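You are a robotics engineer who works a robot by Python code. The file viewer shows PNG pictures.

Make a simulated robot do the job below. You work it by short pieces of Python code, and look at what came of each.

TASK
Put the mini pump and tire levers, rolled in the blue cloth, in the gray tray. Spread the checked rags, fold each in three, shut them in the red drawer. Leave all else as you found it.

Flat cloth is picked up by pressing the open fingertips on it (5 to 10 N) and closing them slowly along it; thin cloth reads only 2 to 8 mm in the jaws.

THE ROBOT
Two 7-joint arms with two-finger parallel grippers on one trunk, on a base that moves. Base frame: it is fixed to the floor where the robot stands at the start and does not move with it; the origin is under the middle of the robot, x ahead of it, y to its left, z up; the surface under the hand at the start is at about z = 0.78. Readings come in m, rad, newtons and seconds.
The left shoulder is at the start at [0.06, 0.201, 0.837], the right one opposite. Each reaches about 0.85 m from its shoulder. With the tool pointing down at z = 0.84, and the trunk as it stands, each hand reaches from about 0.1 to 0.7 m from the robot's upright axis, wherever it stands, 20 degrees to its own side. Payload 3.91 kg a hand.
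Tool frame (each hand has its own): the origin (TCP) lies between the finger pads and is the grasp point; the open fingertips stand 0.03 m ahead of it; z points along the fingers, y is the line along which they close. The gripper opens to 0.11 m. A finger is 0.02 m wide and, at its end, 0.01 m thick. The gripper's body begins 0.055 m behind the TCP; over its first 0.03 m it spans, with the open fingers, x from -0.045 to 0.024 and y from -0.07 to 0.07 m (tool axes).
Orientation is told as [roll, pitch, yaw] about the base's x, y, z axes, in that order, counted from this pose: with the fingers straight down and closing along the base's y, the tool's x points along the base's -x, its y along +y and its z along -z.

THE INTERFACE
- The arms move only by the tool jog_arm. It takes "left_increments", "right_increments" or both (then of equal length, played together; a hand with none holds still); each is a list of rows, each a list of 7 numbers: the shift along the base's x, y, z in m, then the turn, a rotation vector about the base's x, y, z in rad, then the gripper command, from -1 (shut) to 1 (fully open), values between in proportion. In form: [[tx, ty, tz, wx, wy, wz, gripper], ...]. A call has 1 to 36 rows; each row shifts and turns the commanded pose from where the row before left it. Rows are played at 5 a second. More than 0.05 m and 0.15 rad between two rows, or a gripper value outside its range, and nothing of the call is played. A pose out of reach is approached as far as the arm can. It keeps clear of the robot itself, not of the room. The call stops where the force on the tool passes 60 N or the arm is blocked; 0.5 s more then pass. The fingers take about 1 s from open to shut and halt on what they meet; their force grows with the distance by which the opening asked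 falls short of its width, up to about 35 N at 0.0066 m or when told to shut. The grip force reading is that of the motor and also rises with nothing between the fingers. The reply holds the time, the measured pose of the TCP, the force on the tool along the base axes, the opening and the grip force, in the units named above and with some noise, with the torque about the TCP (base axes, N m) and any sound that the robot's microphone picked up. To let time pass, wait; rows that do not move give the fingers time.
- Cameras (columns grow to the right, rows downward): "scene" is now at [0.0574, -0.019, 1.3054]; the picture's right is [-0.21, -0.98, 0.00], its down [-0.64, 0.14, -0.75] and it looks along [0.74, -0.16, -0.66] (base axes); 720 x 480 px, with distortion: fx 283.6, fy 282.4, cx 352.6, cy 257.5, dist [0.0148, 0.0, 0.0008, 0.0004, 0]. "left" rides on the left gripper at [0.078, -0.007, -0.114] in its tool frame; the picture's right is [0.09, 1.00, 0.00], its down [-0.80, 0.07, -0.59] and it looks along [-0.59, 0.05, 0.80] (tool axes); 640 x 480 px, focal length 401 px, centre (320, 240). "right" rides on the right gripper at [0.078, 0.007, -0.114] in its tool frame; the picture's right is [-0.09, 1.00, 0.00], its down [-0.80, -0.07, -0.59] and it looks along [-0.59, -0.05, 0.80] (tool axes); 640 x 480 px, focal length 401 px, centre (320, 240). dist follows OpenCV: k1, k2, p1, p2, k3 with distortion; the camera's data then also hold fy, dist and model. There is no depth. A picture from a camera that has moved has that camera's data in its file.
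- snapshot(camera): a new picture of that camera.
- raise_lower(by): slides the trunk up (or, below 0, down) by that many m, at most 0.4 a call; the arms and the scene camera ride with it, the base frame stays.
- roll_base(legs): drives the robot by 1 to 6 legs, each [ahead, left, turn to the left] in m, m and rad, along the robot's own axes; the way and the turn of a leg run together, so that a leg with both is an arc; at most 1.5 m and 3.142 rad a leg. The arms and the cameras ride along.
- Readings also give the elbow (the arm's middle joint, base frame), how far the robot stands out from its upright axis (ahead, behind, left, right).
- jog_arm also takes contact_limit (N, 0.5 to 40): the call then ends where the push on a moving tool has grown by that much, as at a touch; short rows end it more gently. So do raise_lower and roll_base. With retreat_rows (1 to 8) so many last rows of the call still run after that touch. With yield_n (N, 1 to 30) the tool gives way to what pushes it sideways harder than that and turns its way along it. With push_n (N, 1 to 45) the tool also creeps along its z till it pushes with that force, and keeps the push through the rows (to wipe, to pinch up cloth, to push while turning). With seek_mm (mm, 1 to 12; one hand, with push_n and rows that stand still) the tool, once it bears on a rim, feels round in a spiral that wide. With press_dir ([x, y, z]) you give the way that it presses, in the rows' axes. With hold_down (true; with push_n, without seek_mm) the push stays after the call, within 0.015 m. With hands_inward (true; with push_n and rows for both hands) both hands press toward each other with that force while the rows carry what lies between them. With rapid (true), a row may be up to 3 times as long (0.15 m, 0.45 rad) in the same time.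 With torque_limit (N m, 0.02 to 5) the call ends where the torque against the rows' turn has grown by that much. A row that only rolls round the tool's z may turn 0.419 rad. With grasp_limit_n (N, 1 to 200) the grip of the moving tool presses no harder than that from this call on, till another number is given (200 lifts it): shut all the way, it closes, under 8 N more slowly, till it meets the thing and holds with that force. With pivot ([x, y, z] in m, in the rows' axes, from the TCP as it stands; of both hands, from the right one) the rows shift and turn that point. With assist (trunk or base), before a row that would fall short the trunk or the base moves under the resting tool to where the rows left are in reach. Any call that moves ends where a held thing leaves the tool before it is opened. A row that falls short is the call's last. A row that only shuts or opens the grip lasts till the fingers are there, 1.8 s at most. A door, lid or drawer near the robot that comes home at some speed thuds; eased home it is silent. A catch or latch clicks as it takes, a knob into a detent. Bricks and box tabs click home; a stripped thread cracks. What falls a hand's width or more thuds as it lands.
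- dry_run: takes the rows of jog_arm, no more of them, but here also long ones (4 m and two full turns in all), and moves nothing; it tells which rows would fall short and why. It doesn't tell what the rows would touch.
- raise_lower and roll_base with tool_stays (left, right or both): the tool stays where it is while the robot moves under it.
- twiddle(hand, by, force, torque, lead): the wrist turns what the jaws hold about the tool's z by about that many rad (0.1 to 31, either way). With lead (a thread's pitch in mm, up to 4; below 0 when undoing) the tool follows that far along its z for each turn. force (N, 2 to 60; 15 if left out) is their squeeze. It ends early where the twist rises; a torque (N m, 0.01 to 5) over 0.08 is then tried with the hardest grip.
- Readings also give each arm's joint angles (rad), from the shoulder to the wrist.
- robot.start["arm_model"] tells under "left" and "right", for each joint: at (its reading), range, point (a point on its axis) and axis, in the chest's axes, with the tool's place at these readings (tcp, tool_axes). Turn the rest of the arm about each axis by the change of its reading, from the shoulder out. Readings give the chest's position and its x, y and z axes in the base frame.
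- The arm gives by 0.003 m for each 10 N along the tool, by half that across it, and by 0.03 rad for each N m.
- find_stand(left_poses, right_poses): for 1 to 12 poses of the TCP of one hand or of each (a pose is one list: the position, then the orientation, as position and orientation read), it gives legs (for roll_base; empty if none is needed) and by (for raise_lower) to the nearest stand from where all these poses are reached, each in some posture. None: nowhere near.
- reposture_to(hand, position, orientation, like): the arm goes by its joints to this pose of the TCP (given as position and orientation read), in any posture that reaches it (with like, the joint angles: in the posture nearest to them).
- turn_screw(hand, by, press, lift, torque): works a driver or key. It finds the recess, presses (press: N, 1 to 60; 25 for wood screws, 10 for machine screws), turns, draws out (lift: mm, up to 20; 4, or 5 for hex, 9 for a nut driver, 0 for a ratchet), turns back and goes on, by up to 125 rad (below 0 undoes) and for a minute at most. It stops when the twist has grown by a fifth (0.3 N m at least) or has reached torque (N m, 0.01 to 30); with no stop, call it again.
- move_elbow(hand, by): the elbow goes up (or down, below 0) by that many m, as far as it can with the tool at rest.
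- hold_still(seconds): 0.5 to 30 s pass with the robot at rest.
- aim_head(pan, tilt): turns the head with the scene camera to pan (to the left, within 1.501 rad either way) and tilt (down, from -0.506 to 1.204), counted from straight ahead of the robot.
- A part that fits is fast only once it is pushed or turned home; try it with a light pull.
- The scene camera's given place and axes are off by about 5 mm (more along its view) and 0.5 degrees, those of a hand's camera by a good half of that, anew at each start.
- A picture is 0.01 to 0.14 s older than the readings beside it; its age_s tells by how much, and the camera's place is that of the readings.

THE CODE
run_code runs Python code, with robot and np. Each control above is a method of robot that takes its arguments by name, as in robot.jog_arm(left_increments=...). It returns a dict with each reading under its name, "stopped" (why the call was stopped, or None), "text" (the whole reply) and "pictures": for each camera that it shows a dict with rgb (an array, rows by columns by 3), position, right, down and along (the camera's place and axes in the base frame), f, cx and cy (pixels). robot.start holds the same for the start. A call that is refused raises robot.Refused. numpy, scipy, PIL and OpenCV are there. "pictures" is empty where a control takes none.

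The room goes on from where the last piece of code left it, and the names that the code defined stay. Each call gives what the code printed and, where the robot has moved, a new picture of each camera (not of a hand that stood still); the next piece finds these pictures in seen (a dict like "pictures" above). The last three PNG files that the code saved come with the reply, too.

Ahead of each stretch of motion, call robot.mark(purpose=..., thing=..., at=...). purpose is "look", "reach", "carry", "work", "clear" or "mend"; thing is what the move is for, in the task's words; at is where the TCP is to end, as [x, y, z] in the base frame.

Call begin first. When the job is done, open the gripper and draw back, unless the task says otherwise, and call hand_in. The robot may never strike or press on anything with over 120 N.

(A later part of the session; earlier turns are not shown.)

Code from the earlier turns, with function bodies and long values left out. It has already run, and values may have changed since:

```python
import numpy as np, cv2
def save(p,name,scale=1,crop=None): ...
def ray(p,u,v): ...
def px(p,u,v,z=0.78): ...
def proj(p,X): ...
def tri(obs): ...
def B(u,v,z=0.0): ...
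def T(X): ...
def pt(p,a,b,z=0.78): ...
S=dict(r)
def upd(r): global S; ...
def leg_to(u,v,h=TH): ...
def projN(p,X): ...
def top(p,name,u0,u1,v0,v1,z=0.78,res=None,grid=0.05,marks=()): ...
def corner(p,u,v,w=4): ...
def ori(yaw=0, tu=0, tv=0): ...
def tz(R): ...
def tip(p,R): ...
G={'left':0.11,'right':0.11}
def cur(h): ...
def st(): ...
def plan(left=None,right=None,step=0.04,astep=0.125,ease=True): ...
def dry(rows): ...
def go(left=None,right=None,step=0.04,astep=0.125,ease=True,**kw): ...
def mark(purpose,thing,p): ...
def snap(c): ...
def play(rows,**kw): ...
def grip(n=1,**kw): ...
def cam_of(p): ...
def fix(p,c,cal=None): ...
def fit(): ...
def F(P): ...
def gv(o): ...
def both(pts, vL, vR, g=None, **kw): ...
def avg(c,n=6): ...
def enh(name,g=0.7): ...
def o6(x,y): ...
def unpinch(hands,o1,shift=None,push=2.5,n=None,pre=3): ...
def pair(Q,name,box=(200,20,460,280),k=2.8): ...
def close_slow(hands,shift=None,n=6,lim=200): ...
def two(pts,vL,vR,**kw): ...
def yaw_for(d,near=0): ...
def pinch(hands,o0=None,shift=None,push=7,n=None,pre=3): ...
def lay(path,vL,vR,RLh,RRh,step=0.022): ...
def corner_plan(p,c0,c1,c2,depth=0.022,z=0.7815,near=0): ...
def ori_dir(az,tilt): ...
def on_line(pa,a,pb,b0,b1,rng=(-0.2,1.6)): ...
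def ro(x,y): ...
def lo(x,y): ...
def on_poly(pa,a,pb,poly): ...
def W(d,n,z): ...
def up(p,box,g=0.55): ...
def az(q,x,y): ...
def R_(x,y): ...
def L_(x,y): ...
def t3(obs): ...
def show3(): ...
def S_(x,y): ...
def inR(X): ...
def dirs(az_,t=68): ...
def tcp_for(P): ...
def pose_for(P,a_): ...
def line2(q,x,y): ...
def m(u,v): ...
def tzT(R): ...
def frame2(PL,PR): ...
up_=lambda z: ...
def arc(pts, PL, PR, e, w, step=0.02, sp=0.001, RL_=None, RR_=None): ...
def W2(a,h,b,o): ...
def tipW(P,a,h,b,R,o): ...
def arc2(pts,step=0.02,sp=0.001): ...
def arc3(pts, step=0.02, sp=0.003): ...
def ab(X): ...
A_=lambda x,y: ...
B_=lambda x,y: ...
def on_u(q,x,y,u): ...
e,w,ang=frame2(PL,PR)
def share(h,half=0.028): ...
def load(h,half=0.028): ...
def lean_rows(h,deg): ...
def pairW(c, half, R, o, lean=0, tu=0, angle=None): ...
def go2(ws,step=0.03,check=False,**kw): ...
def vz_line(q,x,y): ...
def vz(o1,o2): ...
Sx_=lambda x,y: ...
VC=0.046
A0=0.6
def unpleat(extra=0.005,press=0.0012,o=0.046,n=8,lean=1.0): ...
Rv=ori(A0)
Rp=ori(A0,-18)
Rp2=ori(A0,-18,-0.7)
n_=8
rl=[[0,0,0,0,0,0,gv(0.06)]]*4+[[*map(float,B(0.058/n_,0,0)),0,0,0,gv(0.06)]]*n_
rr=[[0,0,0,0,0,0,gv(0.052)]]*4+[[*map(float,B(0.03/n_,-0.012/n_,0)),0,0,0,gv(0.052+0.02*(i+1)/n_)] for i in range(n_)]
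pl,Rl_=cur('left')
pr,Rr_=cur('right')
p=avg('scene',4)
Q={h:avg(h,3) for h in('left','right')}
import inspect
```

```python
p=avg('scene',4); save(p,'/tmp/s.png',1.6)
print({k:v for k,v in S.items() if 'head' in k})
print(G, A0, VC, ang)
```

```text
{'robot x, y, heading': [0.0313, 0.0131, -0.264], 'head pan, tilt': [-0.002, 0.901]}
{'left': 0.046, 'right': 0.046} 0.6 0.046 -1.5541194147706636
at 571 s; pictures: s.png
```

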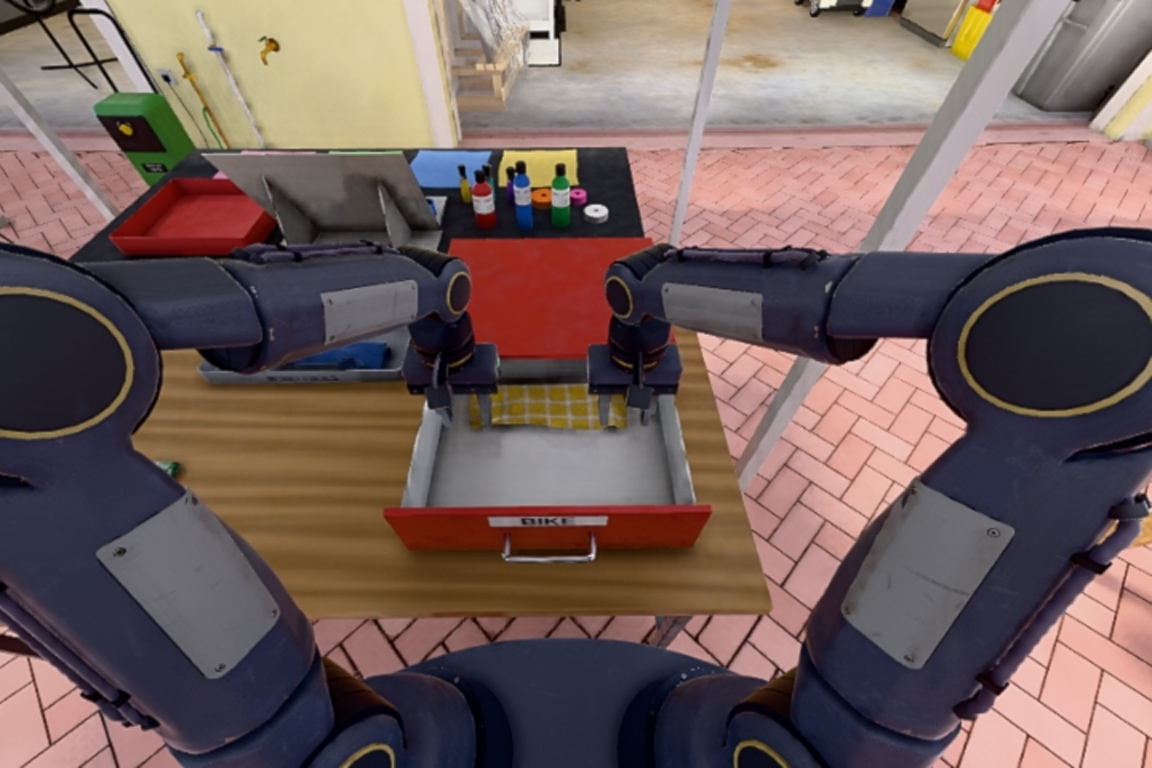

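```python
mark('reach','green checked rag',(0.462,0.955,0.974))
r=upd(robot.roll_base(legs=[leg_to(0.025,0.817)])); print(r['stopped']); st()
p=avg('scene',4); top(p,'/tmp/s.png',0.3,0.65,0.6,1.4,z=0.785)
Q={h:avg(h,4) for h in('left','right')}
pair(Q,'/tmp/q.png',(0,0,640,480),1.2)
```

```text
None
left tcp [0.4627 0.964  0.9736] tip [0.4627 0.9639 0.9436] rpy [-0.3  0.1  1.5] open 0.0451 ff 0.1 F [ 0.7  0.2 -0.6] q [-0.456, 0.435, -0.218, 1.738, -0.276, 1.08, 0.407]
right tcp [0.4655 0.7398 0.9738] tip [0.4655 0.74   0.9438] rpy [0.3 0.  1.2] open 0.0476 ff 0.1 F [-0.5 -0.1  0.6] q [-0.412, 0.501, -0.005, 1.695, -0.353, 1.112, 0.585]
base [0.0184 0.8172] 0.015 t 575.7 stopped None chest z 1.0161
at 576 s; pictures: scene, right, left, s.png, q.png
```

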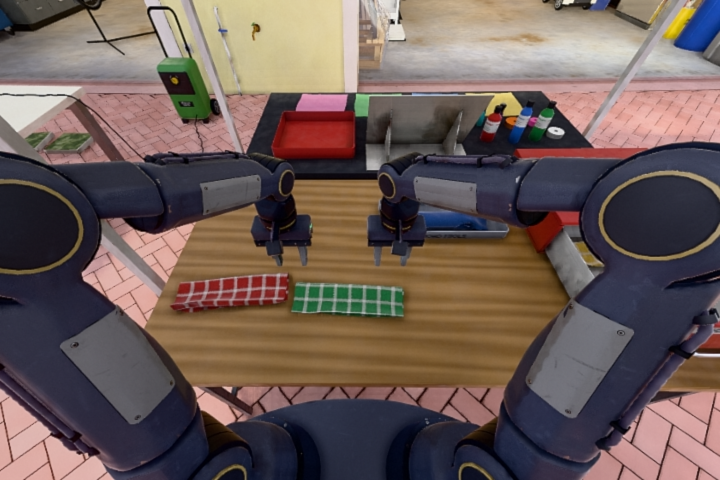

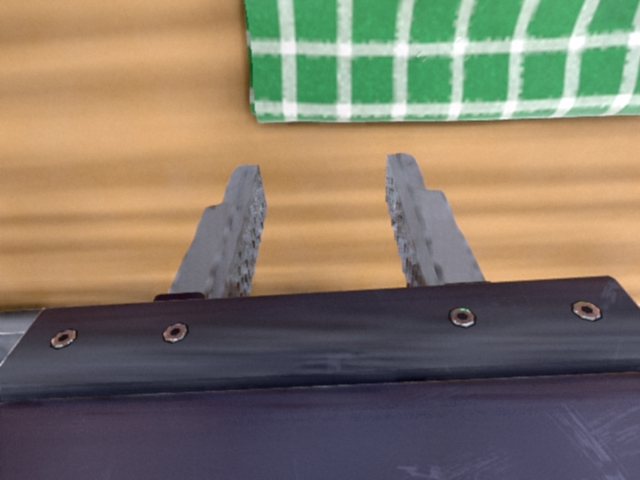

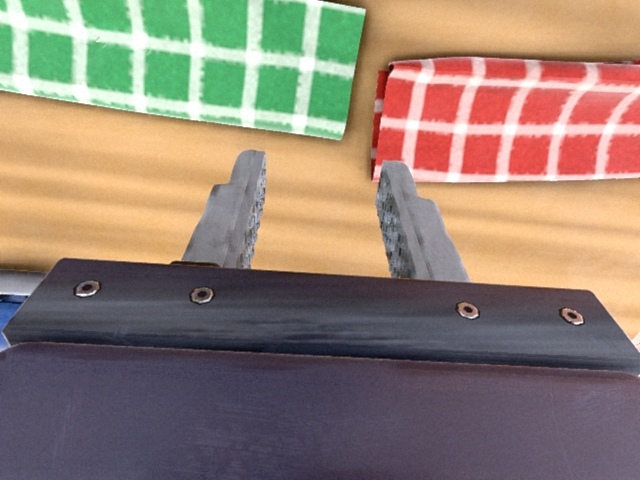

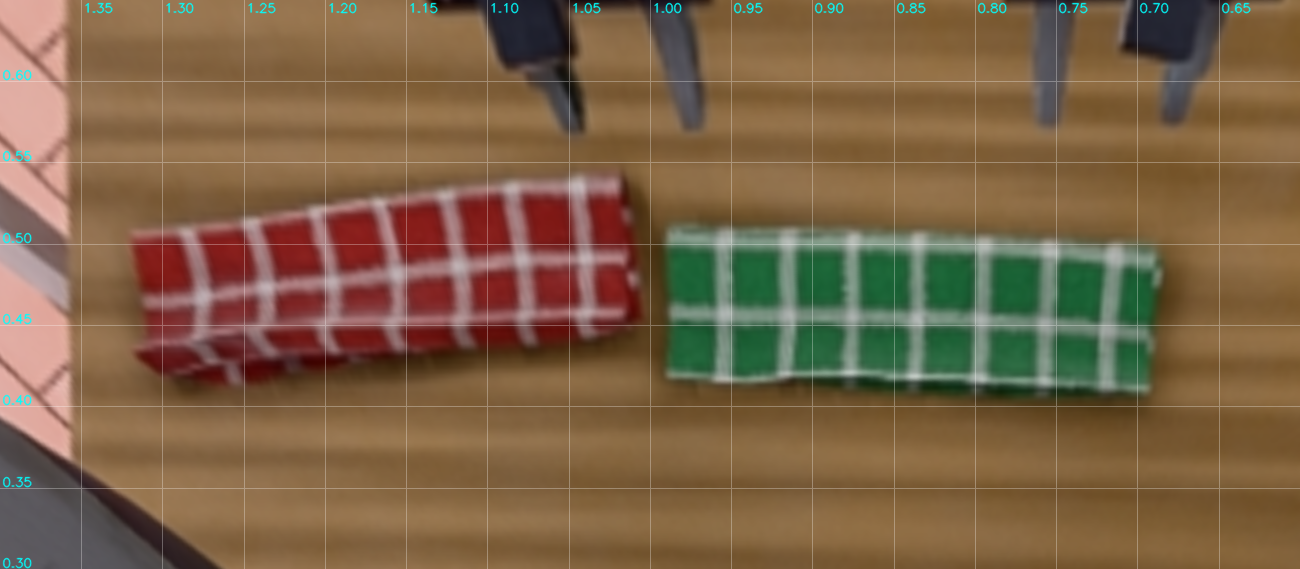

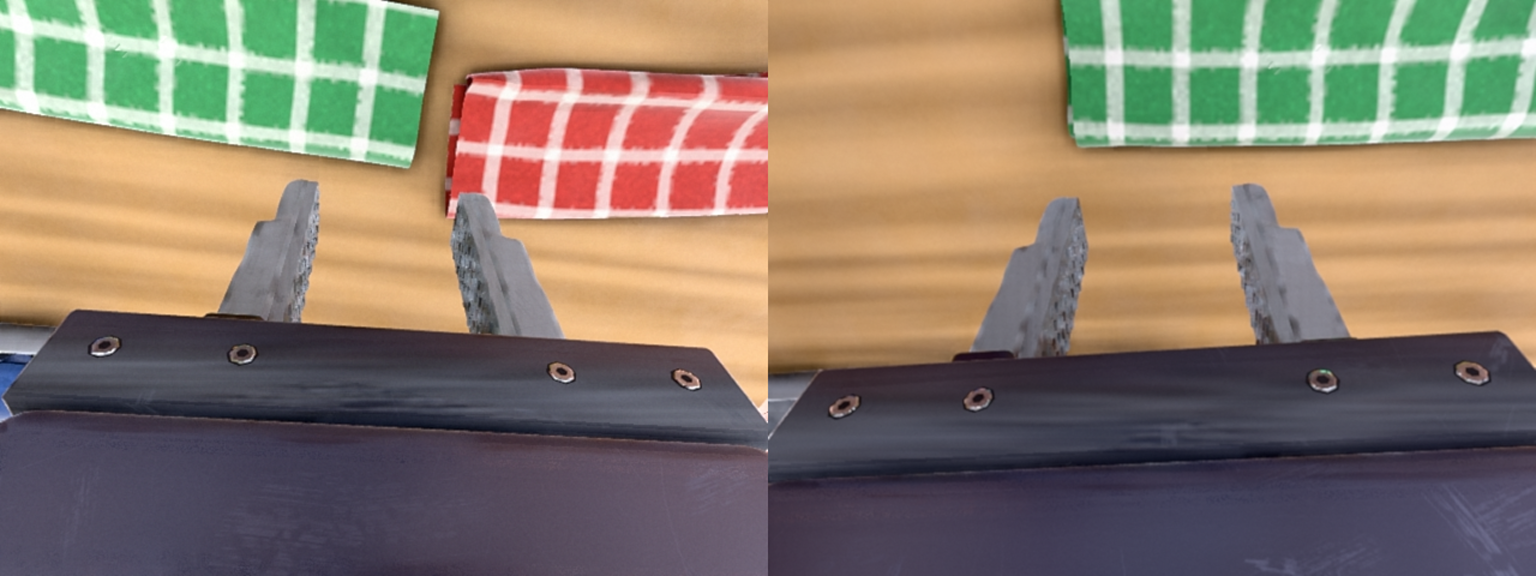

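```python
for n,(c,a,b) in {'nearL':('left',366,9),'farL':('left',342,139),'farMid':('left',0,91),'farR':('right',259,123),'Redge':('right',246,0),'farMidR':('right',640,115),'red nearR':('left',388,62),'red farR':('left',378,181),'red far':('left',640,178),'red near':('left',640,62)}.items():
    print(n, np.round(pt(Q[c],a,b,0.786),4))
```

```text
nearL [0.4176 0.989  0.786 ]
farL [0.5088 0.9866 0.786 ]
farMid [0.5015 0.7287 0.786 ]
farR [0.4971 0.6911 0.786 ]
Redge [0.4156 0.6955 0.786 ]
farMidR [0.5106 0.9815 0.786 ]
red nearR [0.4482 1.0105 0.786 ]
red farR [0.5423 1.0225 0.786 ]
red far [0.5136 1.2415 0.786 ]
red near [0.4274 1.1877 0.786 ]
at 576 s; pictures: none, as the robot has not moved
```

```python
PL=np.array([0.4625,0.950,0.7865]);PR=np.array([0.4555,0.731,0.7865])
e,w,ang=frame2(PL,PR);print(ang)
Rl=ori(ang,0,-1.0);Rr=ori(ang,0,0.2)
mark('reach','green checked rag',tip(PL,Rl))
go(left=[(tip(PL+up_(0.025),Rl),Rl,0.046),(tip(PL,Rl),Rl,0.046)],right=[(tip(PR+up_(0.025),Rr),Rr,0.046),(tip(PR,Rr),Rr,0.046)],step=[0.035,0.012])
st()
F0={h:(np.array(S[h+'_force']),np.array(S[h+'_torque'])) for h in('left','right')}
Q={h:avg(h,4) for h in('left','right')}
pair(Q,'/tmp/q.png',(120,20,520,300),1.9)
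```

```text
-1.8307486480254953
left tcp [0.4619 0.9499 0.8165] tip [0.462  0.9504 0.7865] rpy [ 0.9 -0.2 -1.8] open 0.0451 ff 0.1 F [0.4 0.2 0.2] q [-0.384, 0.763, -0.241, 1.864, -0.335, 0.625, 0.436]
right tcp [0.4552 0.7313 0.8167] tip [0.4552 0.7311 0.7867] rpy [-0.3  0.  -1.8] open 0.0444 ff 0.1 F [-0.6 -0.2  0.5] q [-0.361, 0.775, -0.11, 1.869, -0.449, 0.649, 0.705]
base [0.0185 0.8172] 0.015 t 577.8 stopped None chest z 1.0161
at 578 s; pictures: scene, right, left, q.png
```

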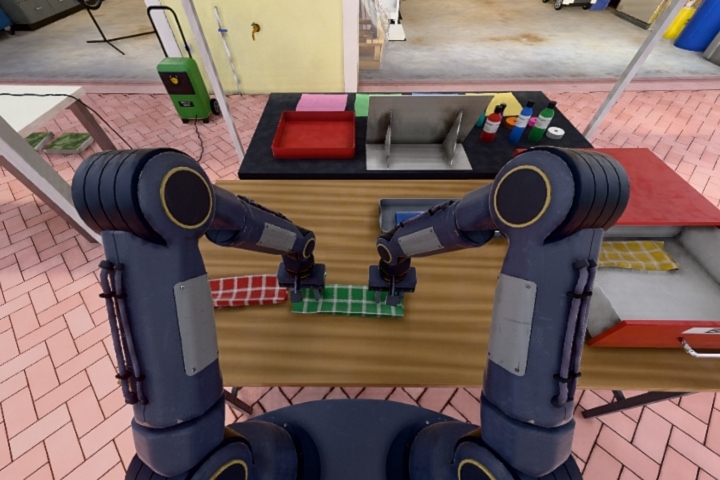

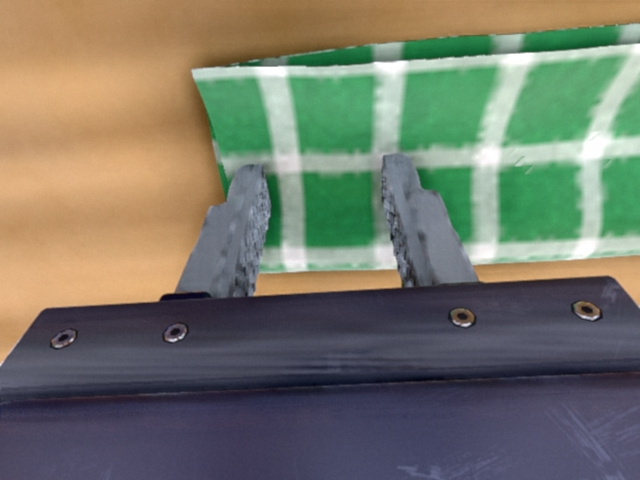

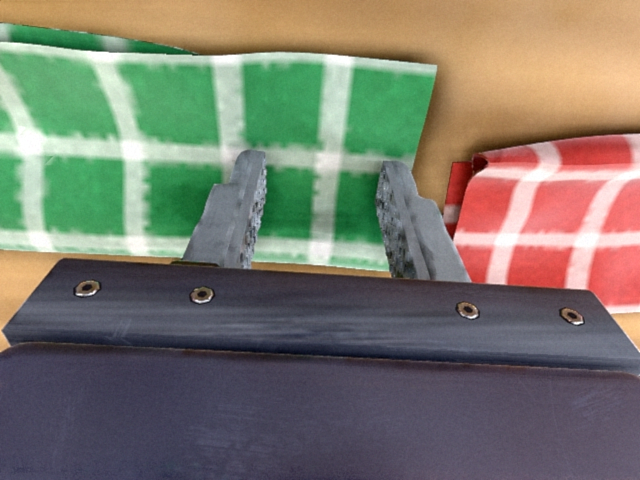

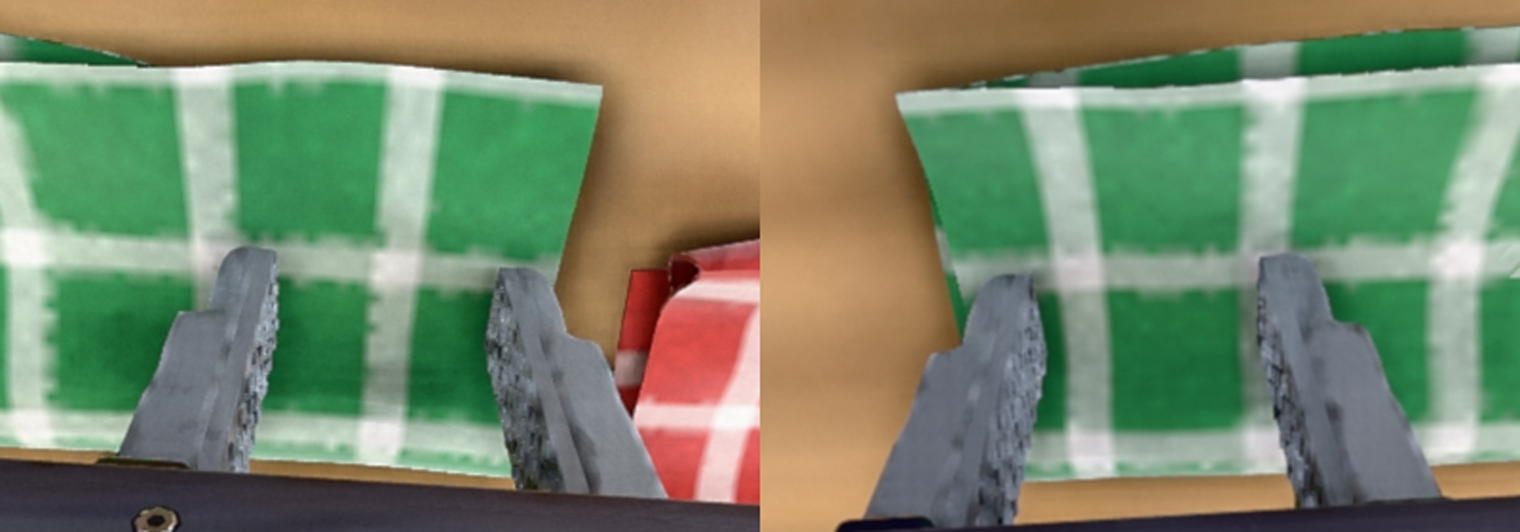

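```python
mark('work','green checked rag',tip(PL,Rl)-up_(0.003))
r=play({h:[[0,0,0,0,0,0,gv(G[h])]]*5 for h in('left','right')},push_n=10)
st()
for h in('left','right'): print(h,load(h))
Q={h:avg(h,4) for h in('left','right')}
pair(Q,'/tmp/q.png',(120,20,520,300),1.9)
```

```text
left tcp [0.4627 0.9497 0.813 ] tip [0.4629 0.9502 0.783 ] rpy [ 0.9 -0.3 -1.7] open 0.0451 ff 0.0 F [-0.4  1.1 12.7] q [-0.379, 0.777, -0.241, 1.857, -0.335, 0.618, 0.436]
right tcp [0.4553 0.7315 0.8133] tip [0.4553 0.7312 0.7833] rpy [-0.6 -0.1 -1.8] open 0.0444 ff 0.5 F [-1.4 -0.6 11. ] q [-0.363, 0.789, -0.115, 1.864, -0.452, 0.642, 0.709]
base [0.0184 0.8172] 0.015 t 579.0 stopped None chest z 1.0163
left (np.float64(5.269914501564388), np.float64(7.430085498435611))
right (np.float64(3.2346105350135943), np.float64(7.765389464986406))
at 579 s; pictures: scene, right, left, q.png
```

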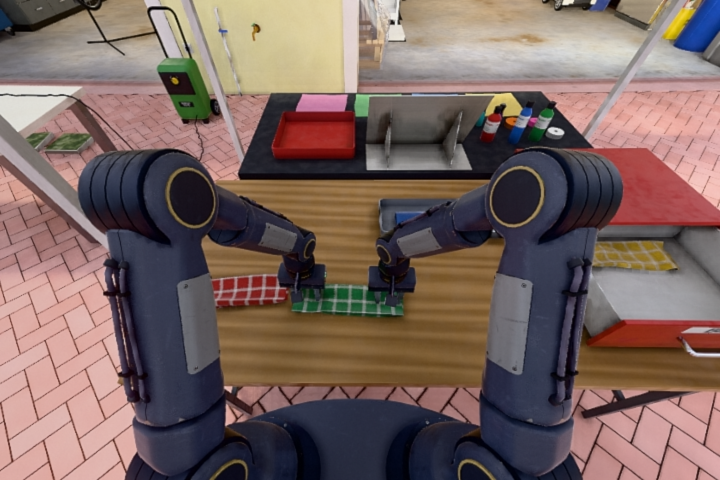

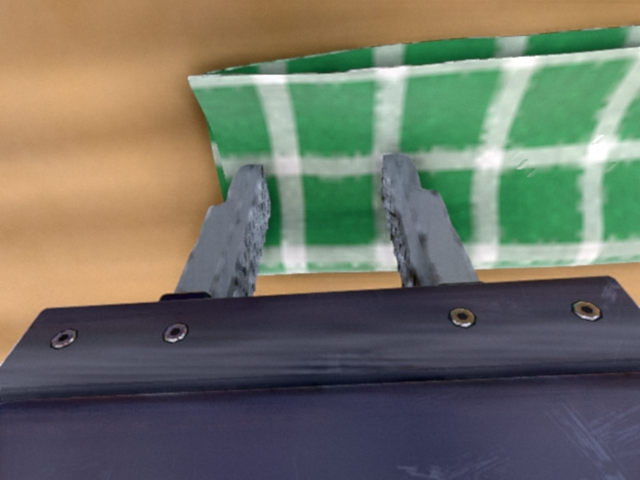

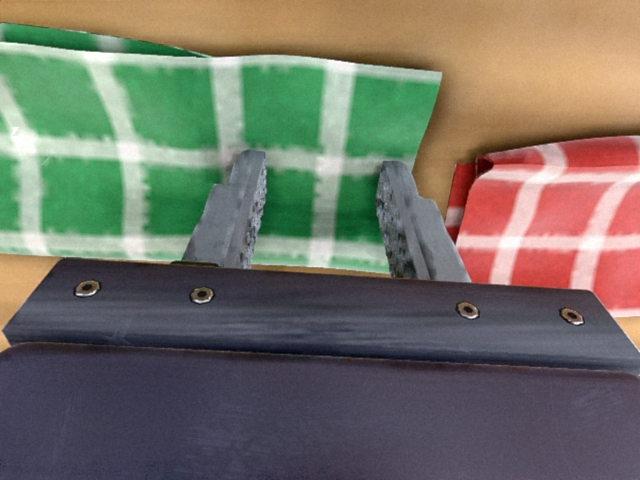

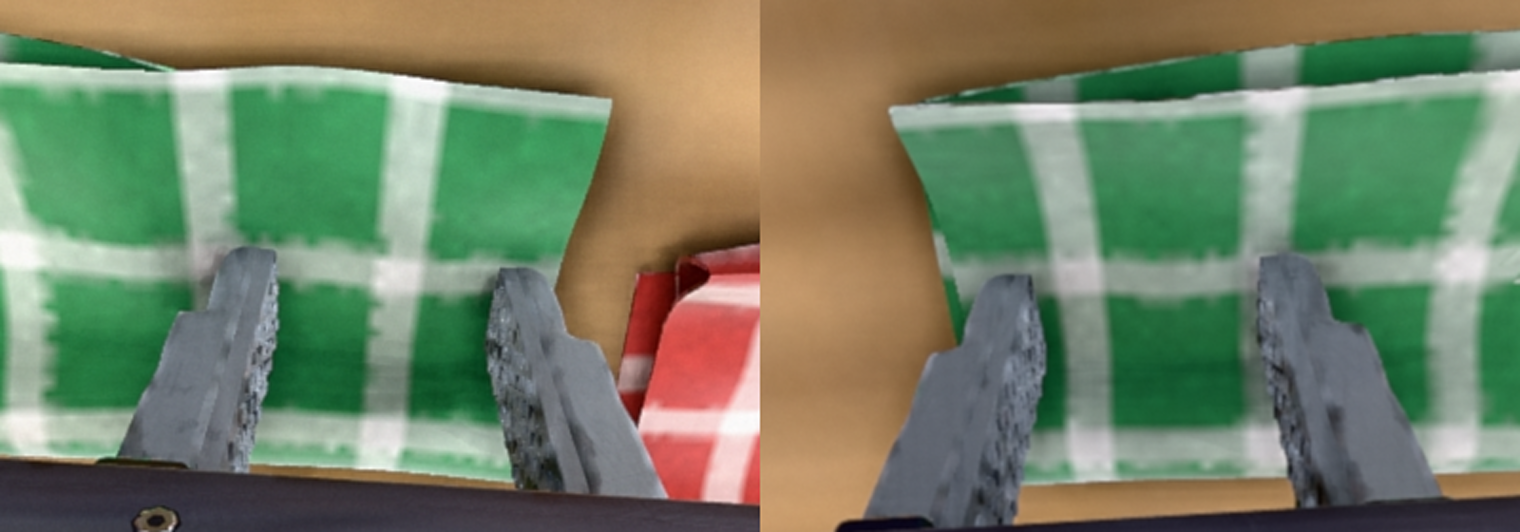

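```python
r=pinch(['left','right'],shift={'left':-0.018*w,'right':0.018*w},push=10,n=10,pre=0)
st()
Q={h:avg(h,4) for h in('left','right')}
pair(Q,'/tmp/q.png',(120,0,520,300),1.9)
```

```text
left tcp [0.4626 0.9327 0.8133] tip [0.4627 0.9332 0.7833] rpy [ 1.  -0.2 -1.6] open 0.0049 ff 34.8 F [-0.3  2.5  9.8] q [-0.417, 0.796, -0.237, 1.843, -0.325, 0.628, 0.473]
right tcp [0.4562 0.7481 0.8133] tip [0.4563 0.7478 0.7833] rpy [-0.6 -0.3 -1.8] open 0.0046 ff 3.9 F [-1.1 -2.   7.3] q [-0.4, 0.81, -0.112, 1.843, -0.443, 0.651, 0.74]
base [0.0185 0.8172] 0.015 t 582.0 stopped None chest z 1.0161
at 582 s; pictures: scene, right, left, q.png
```

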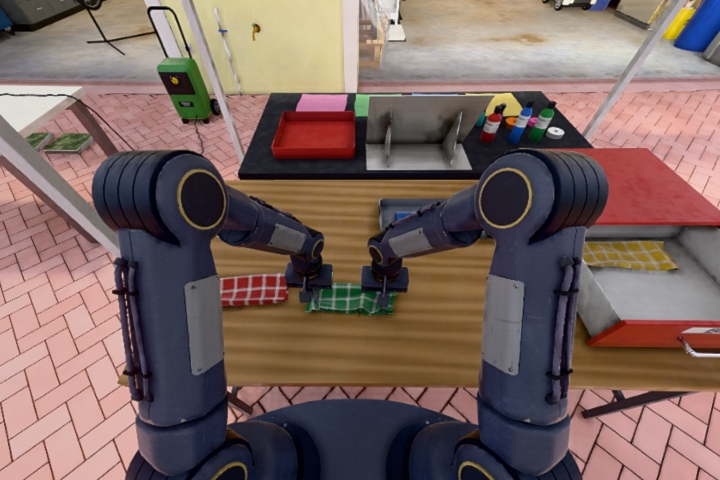

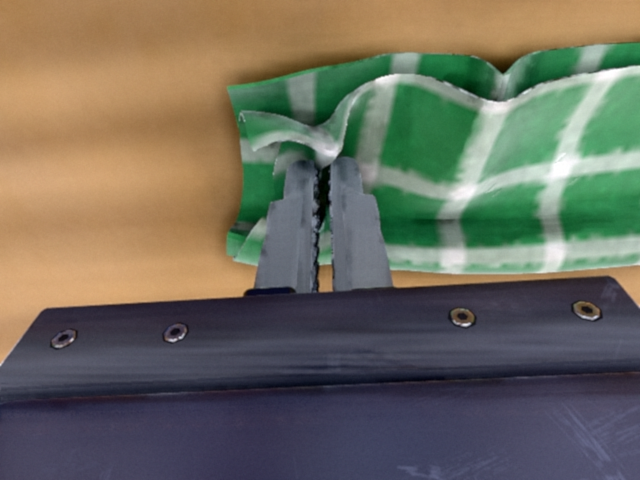

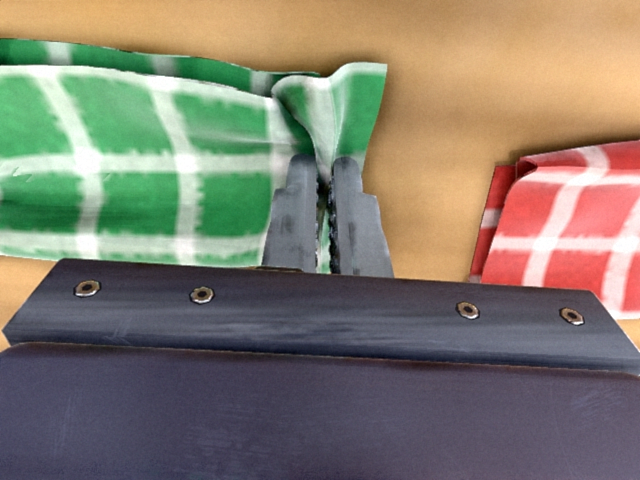

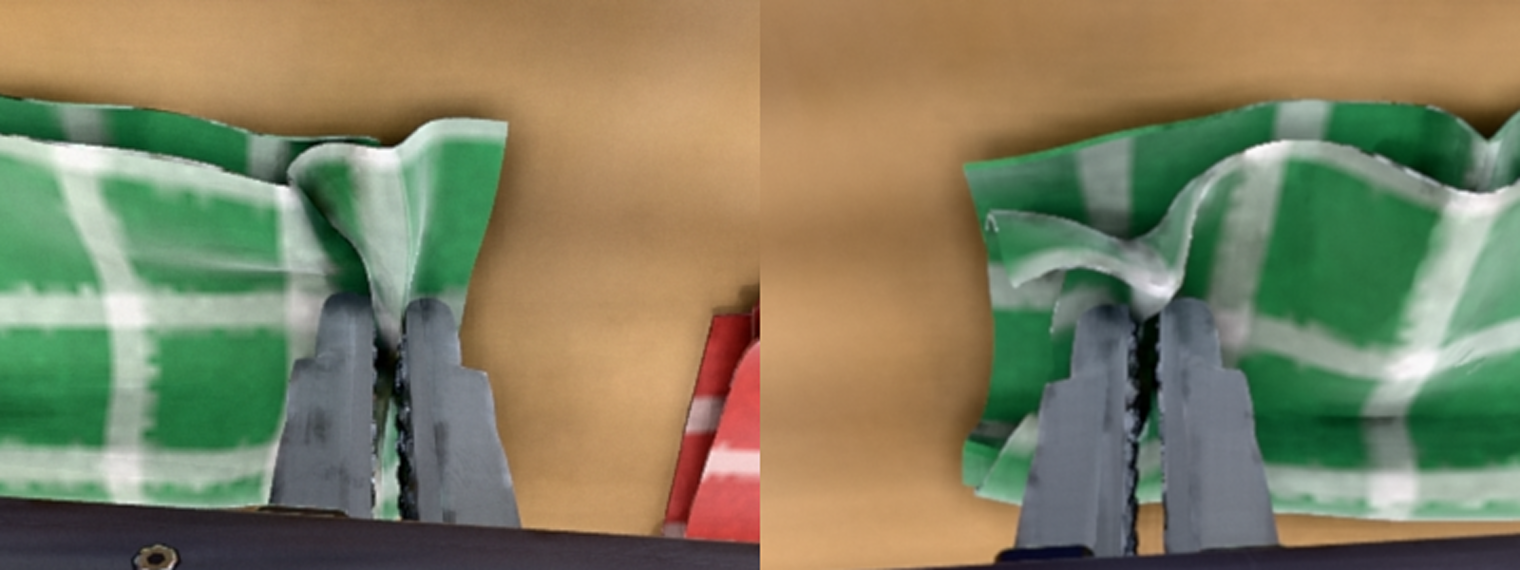

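```python
r=upd(robot.hold_still(seconds=0.5)); st()
for h in('left','right'): print(h,load(h,0.007))
Q={h:avg(h,6) for h in('left','right')}
save(Q['right'],'/tmp/r.png',3.2,(200,20,560,300))
p=avg('scene',6); save(p,'/tmp/s.png',6,(280,260,430,335))
```

```text
left tcp [0.4626 0.9326 0.8133] tip [0.4627 0.9331 0.7833] rpy [ 1.  -0.2 -1.6] open 0.0049 ff 35.2 F [-0.6  2.8  9.7] q [-0.417, 0.796, -0.237, 1.843, -0.325, 0.628, 0.473]
right tcp [0.4562 0.7481 0.8133] tip [0.4563 0.7478 0.7833] rpy [-0.6 -0.2 -1.9] open 0.0046 ff 4.0 F [-0.8 -2.4  8.3] q [-0.398, 0.81, -0.112, 1.843, -0.443, 0.651, 0.74]
base [0.0185 0.8172] 0.015 t 582.5 stopped None chest z 1.0161
left (np.float64(5.8378563670313675), np.float64(3.862143632968632))
right (np.float64(4.725855822728814), np.float64(3.5741441772711866))
at 582 s; pictures: scene, r.png, s.png
```

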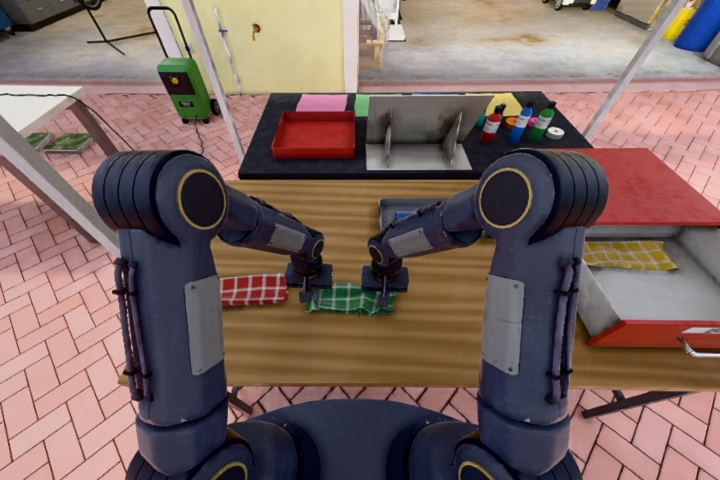

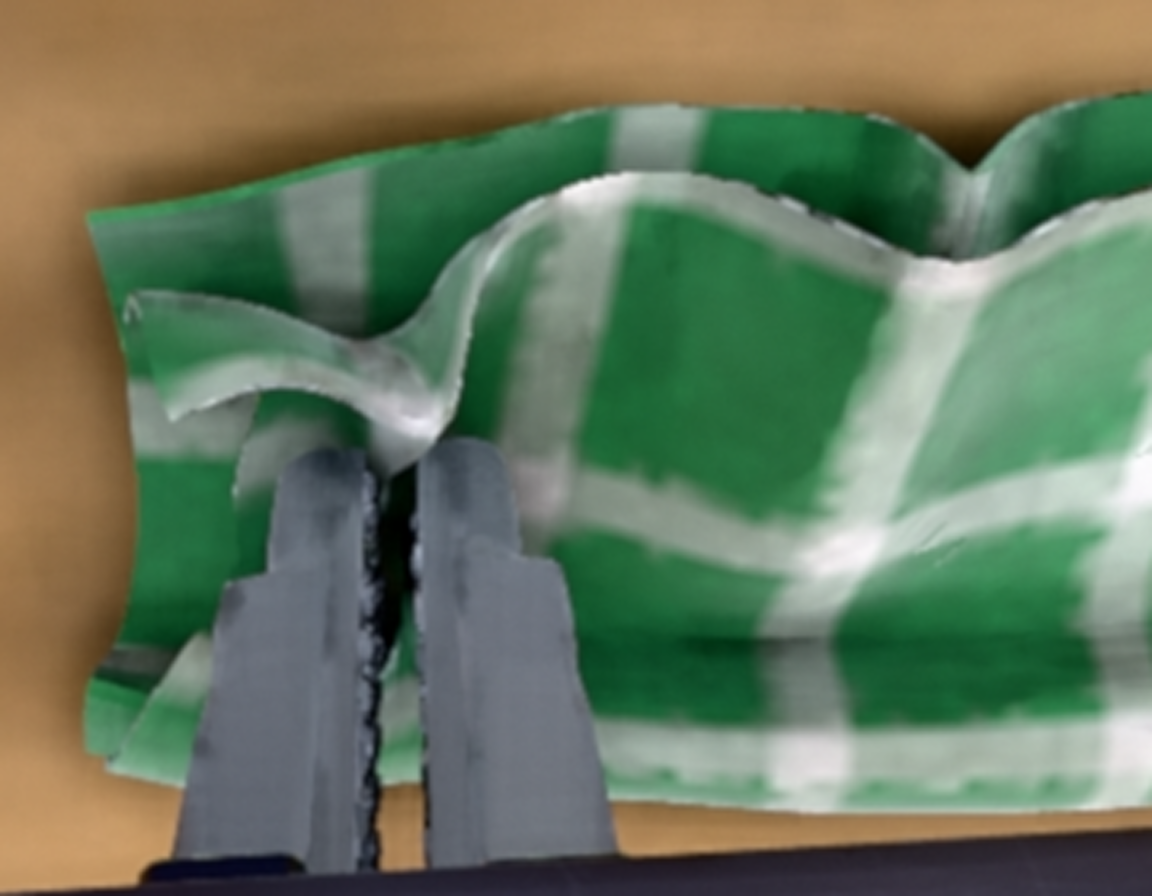

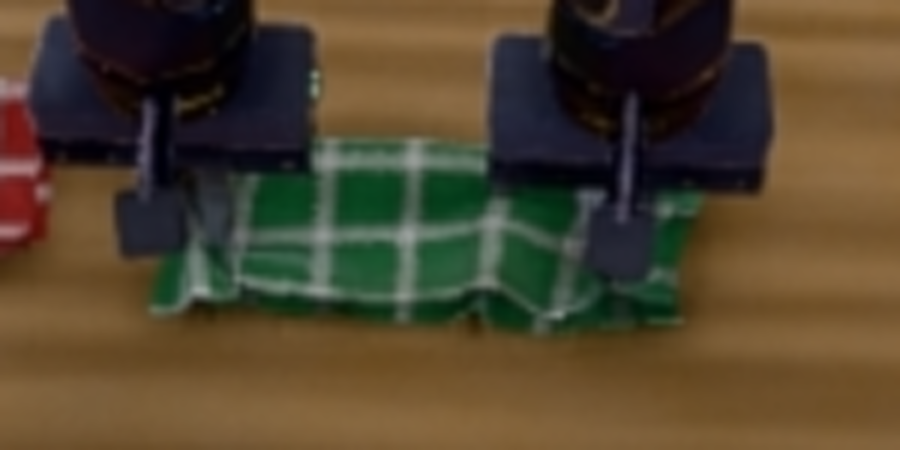

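```python
mark('mend','green checked rag',tip(PR,Rr)-up_(0.003))
n=9;d=B(*(-0.020*w))/n
rows=[[*map(float,d),0,0,0,gv(0.005+(0.046-0.005)*(i+1)/n)] for i in range(n)]+[[0,0,0,0,0,0,gv(0.046)]]*2
r=play({'right':rows},push_n=9); st(); print(load('right'))
Q['right']=avg('right',6)
save(Q['right'],'/tmp/r.png',2.6,(140,10,600,300))
```

```text
left tcp [0.4627 0.9322 0.8133] tip [0.4628 0.9326 0.7833] rpy [ 0.8 -0.2 -1.7] open 0.0049 ff 35.5 F [-0.2  1.2  9.7] q [-0.417, 0.796, -0.236, 1.843, -0.323, 0.627, 0.471]
right tcp [0.4551 0.732  0.8134] tip [0.4554 0.7318 0.7834] rpy [-0.3 -0.5 -1.6] open 0.0448 ff 0.1 F [0.  4.4 9.5] q [-0.367, 0.784, -0.119, 1.871, -0.452, 0.63, 0.707]
base [0.0185 0.8172] 0.015 t 584.8 stopped None chest z 1.0161
(np.float64(2.006218831557615), np.float64(7.493781168442386))
at 585 s; pictures: scene, right, r.png
```

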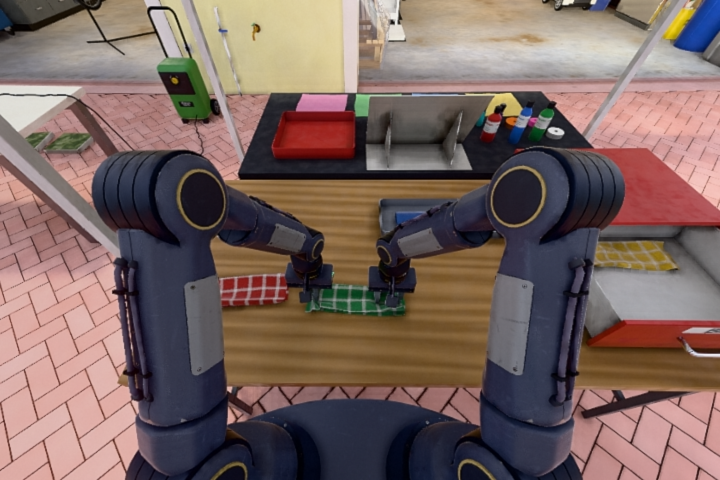

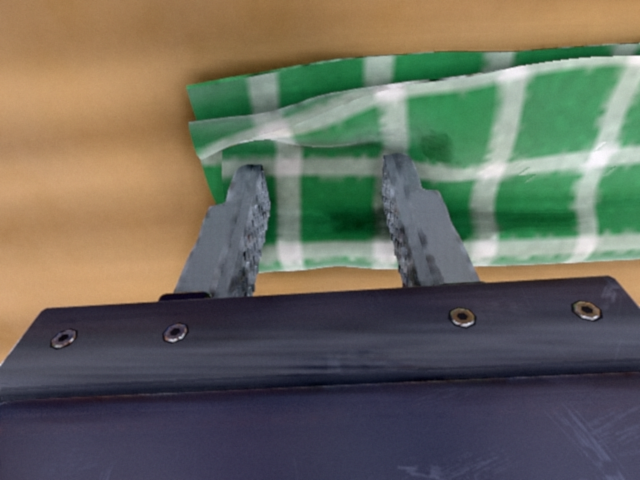

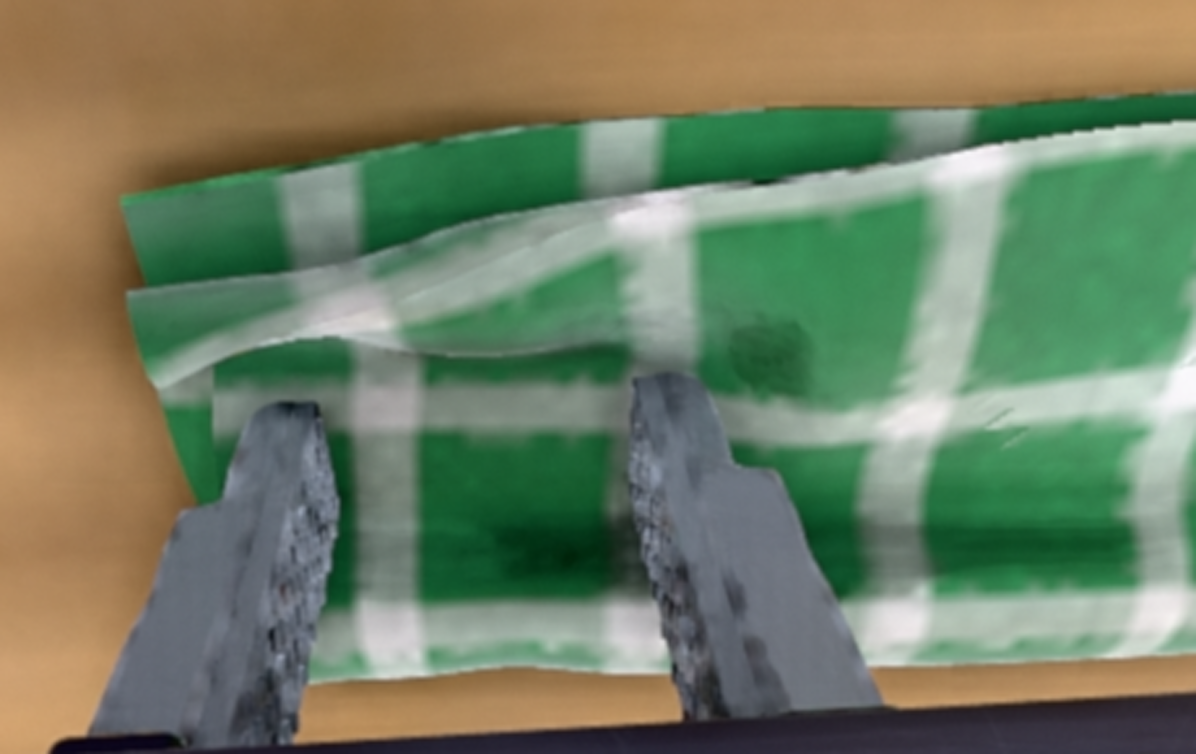

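```python
Rr=ori(ang,0,1.3)
P0=np.array([0.4551,0.732,0.7834])
PR=np.array([0.454,0.733,0.7865])
mark('mend','green checked rag',tip(PR,Rr))
wp=[(tip([0.455,0.732,0.7895],Rr),Rr,0.046),(tip([0.426,0.732,0.7885],Rr),Rr,0.046),(tip([0.424,0.732,0.805],Rr),Rr,0.046),(tip([0.452,0.733,0.806],Rr),Rr,0.046),(tip(PR,Rr),Rr,0.046)]
go(right=wp,step=[0.008,0.008,0.015,0.02,0.01]); st()
Q['right']=avg('right',6)
save(Q['right'],'/tmp/r.png',2.6,(140,10,600,300))
```

```text
left tcp [0.4627 0.9322 0.8133] tip [0.4628 0.9327 0.7833] rpy [ 0.9 -0.2 -1.7] open 0.0049 ff 34.4 F [-0.3  1.8  9.4] q [-0.417, 0.794, -0.237, 1.843, -0.325, 0.627, 0.471]
right tcp [0.4538 0.7306 0.8142] tip [0.4535 0.7299 0.7842] rpy [-1.2  0.4 -1.9] open 0.0458 ff 0.1 F [-1.   0.   1.7] q [-0.375, 0.787, -0.126, 1.864, -0.442, 0.656, 0.705]
base [0.0185 0.8172] 0.015 t 587.3 stopped None chest z 1.0161
at 587 s; pictures: scene, r.png
```

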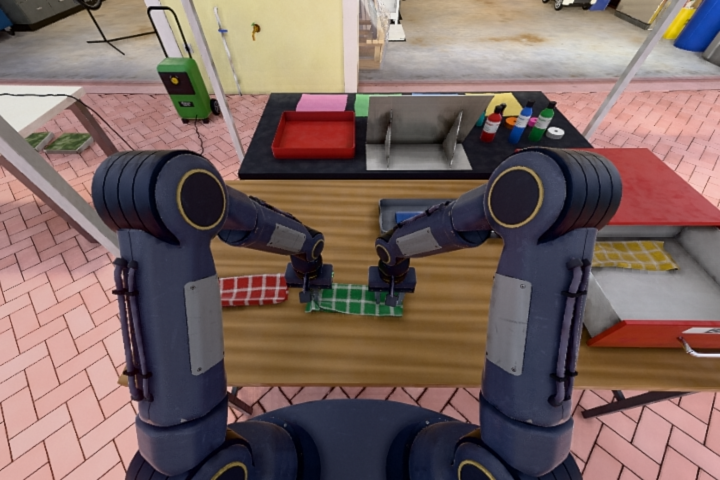

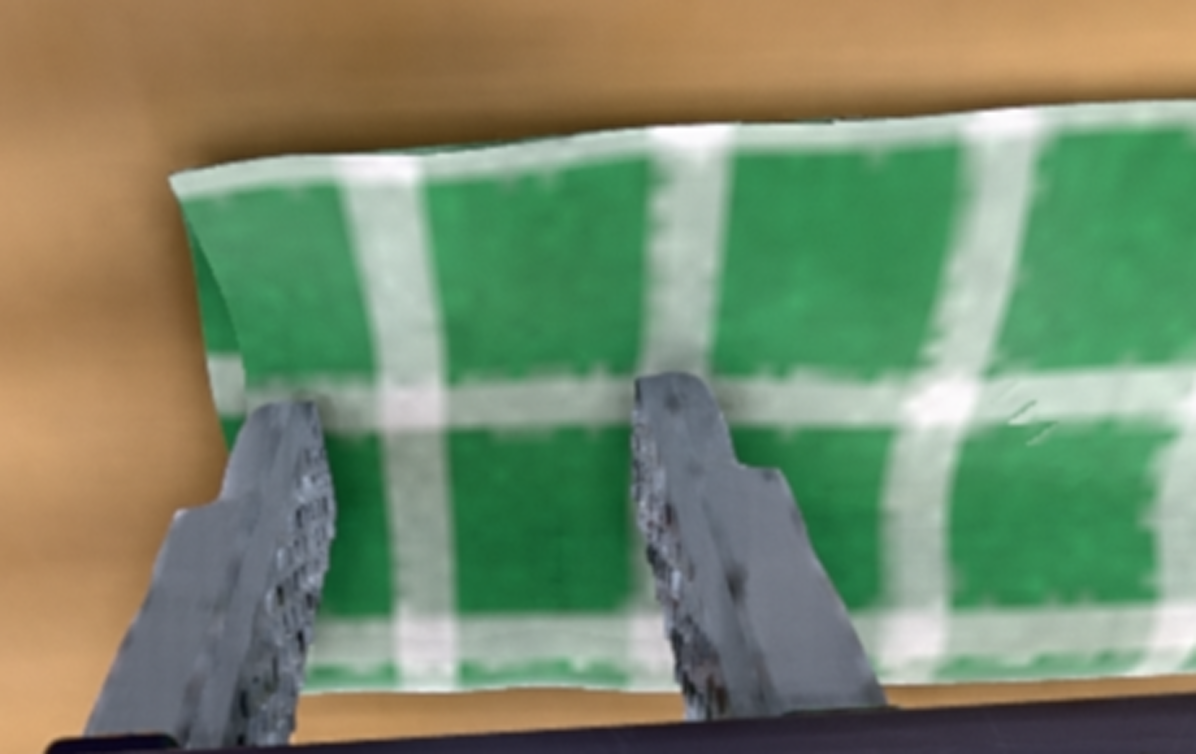

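```python
PR=np.array([0.454,0.7375,0.786])
mark('work','green checked rag',tip(PR,Rr)-up_(0.003))
go(right=[(tip([0.454,0.731,0.791],Rr),Rr,0.046),(tip([0.454,0.7375,0.791],Rr),Rr,0.046),(tip(PR,Rr),Rr,0.046)],step=0.008,ease=False)
r=play({'right':[[0,0,0,0,0,0,gv(0.046)]]*5},push_n=10); st(); print(load('right'))
Q['right']=avg('right',6)
save(Q['right'],'/tmp/r.png',2.6,(140,10,600,300))
```

```text
left tcp [0.4627 0.9322 0.8133] tip [0.4628 0.9327 0.7833] rpy [ 0.9 -0.2 -1.7] open 0.0049 ff 34.8 F [-0.3  2.   9.7] q [-0.417, 0.796, -0.236, 1.841, -0.325, 0.627, 0.471]
right tcp [0.4537 0.7381 0.8133] tip [0.4537 0.7376 0.7833] rpy [-1.1 -0.  -1.9] open 0.0458 ff 0.0 F [-3.  -1.3 11. ] q [-0.394, 0.799, -0.127, 1.859, -0.442, 0.648, 0.721]
base [0.0184 0.8172] 0.015 t 589.5 stopped None chest z 1.0162
(np.float64(7.139716121084961), np.float64(3.8602838789150393))
at 590 s; pictures: scene, right, r.png
```

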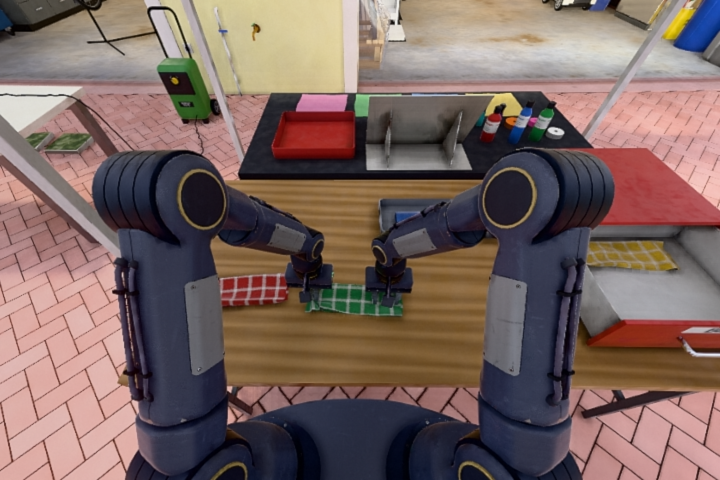

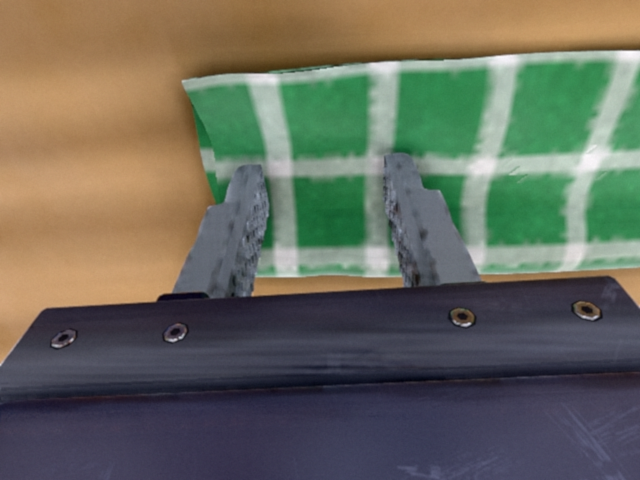

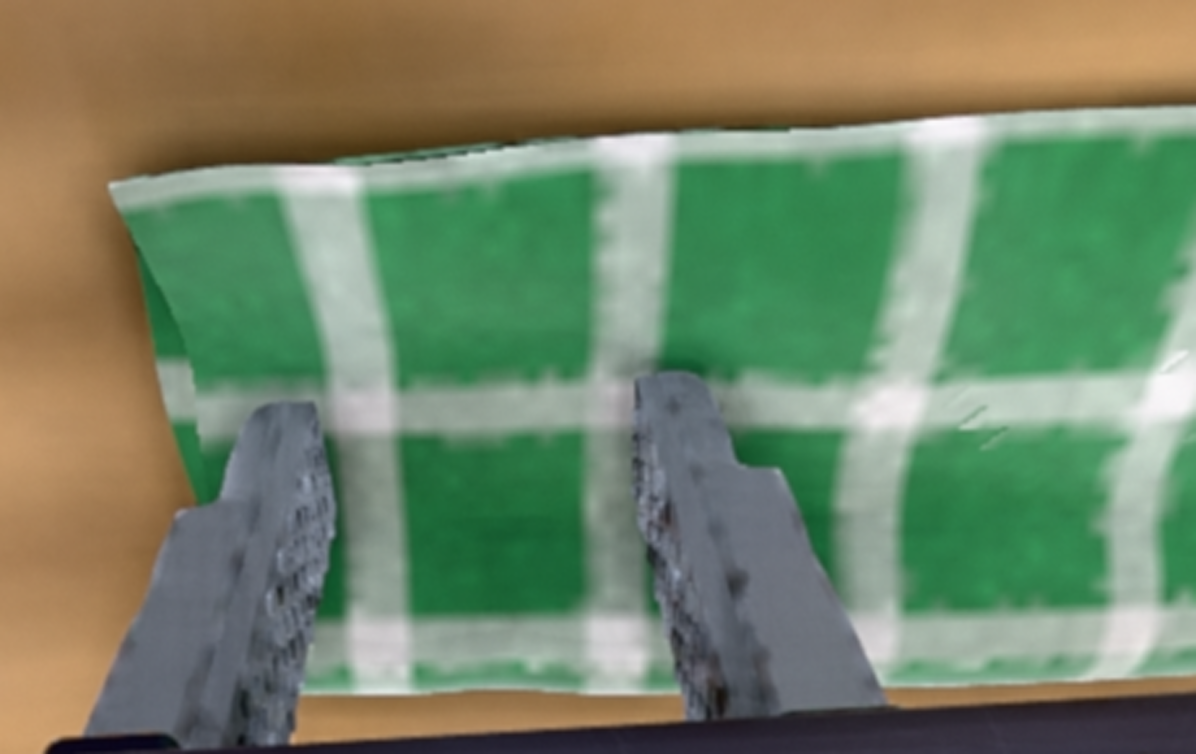

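```python
r=pinch(['right'],shift={'right':0.018*w},push=11,n=10,pre=0)
st()
Q['right']=avg('right',6)
save(Q['right'],'/tmp/r.png',2.6,(140,10,600,300))
```

```text
left tcp [0.4626 0.932  0.8133] tip [0.4628 0.9325 0.7833] rpy [ 0.9 -0.2 -1.6] open 0.0049 ff 35.0 F [-0.2  2.   9.6] q [-0.417, 0.796, -0.236, 1.843, -0.325, 0.627, 0.471]
right tcp [0.4549 0.755  0.8128] tip [0.4549 0.7544 0.7828] rpy [-1.3  0.  -2. ] open 0.0032 ff 4.0 F [-1.  -3.5 13.1] q [-0.429, 0.826, -0.124, 1.831, -0.431, 0.663, 0.752]
base [0.0185 0.8172] 0.015 t 592.5 stopped None chest z 1.0162
at 593 s; pictures: scene, right, r.png
```

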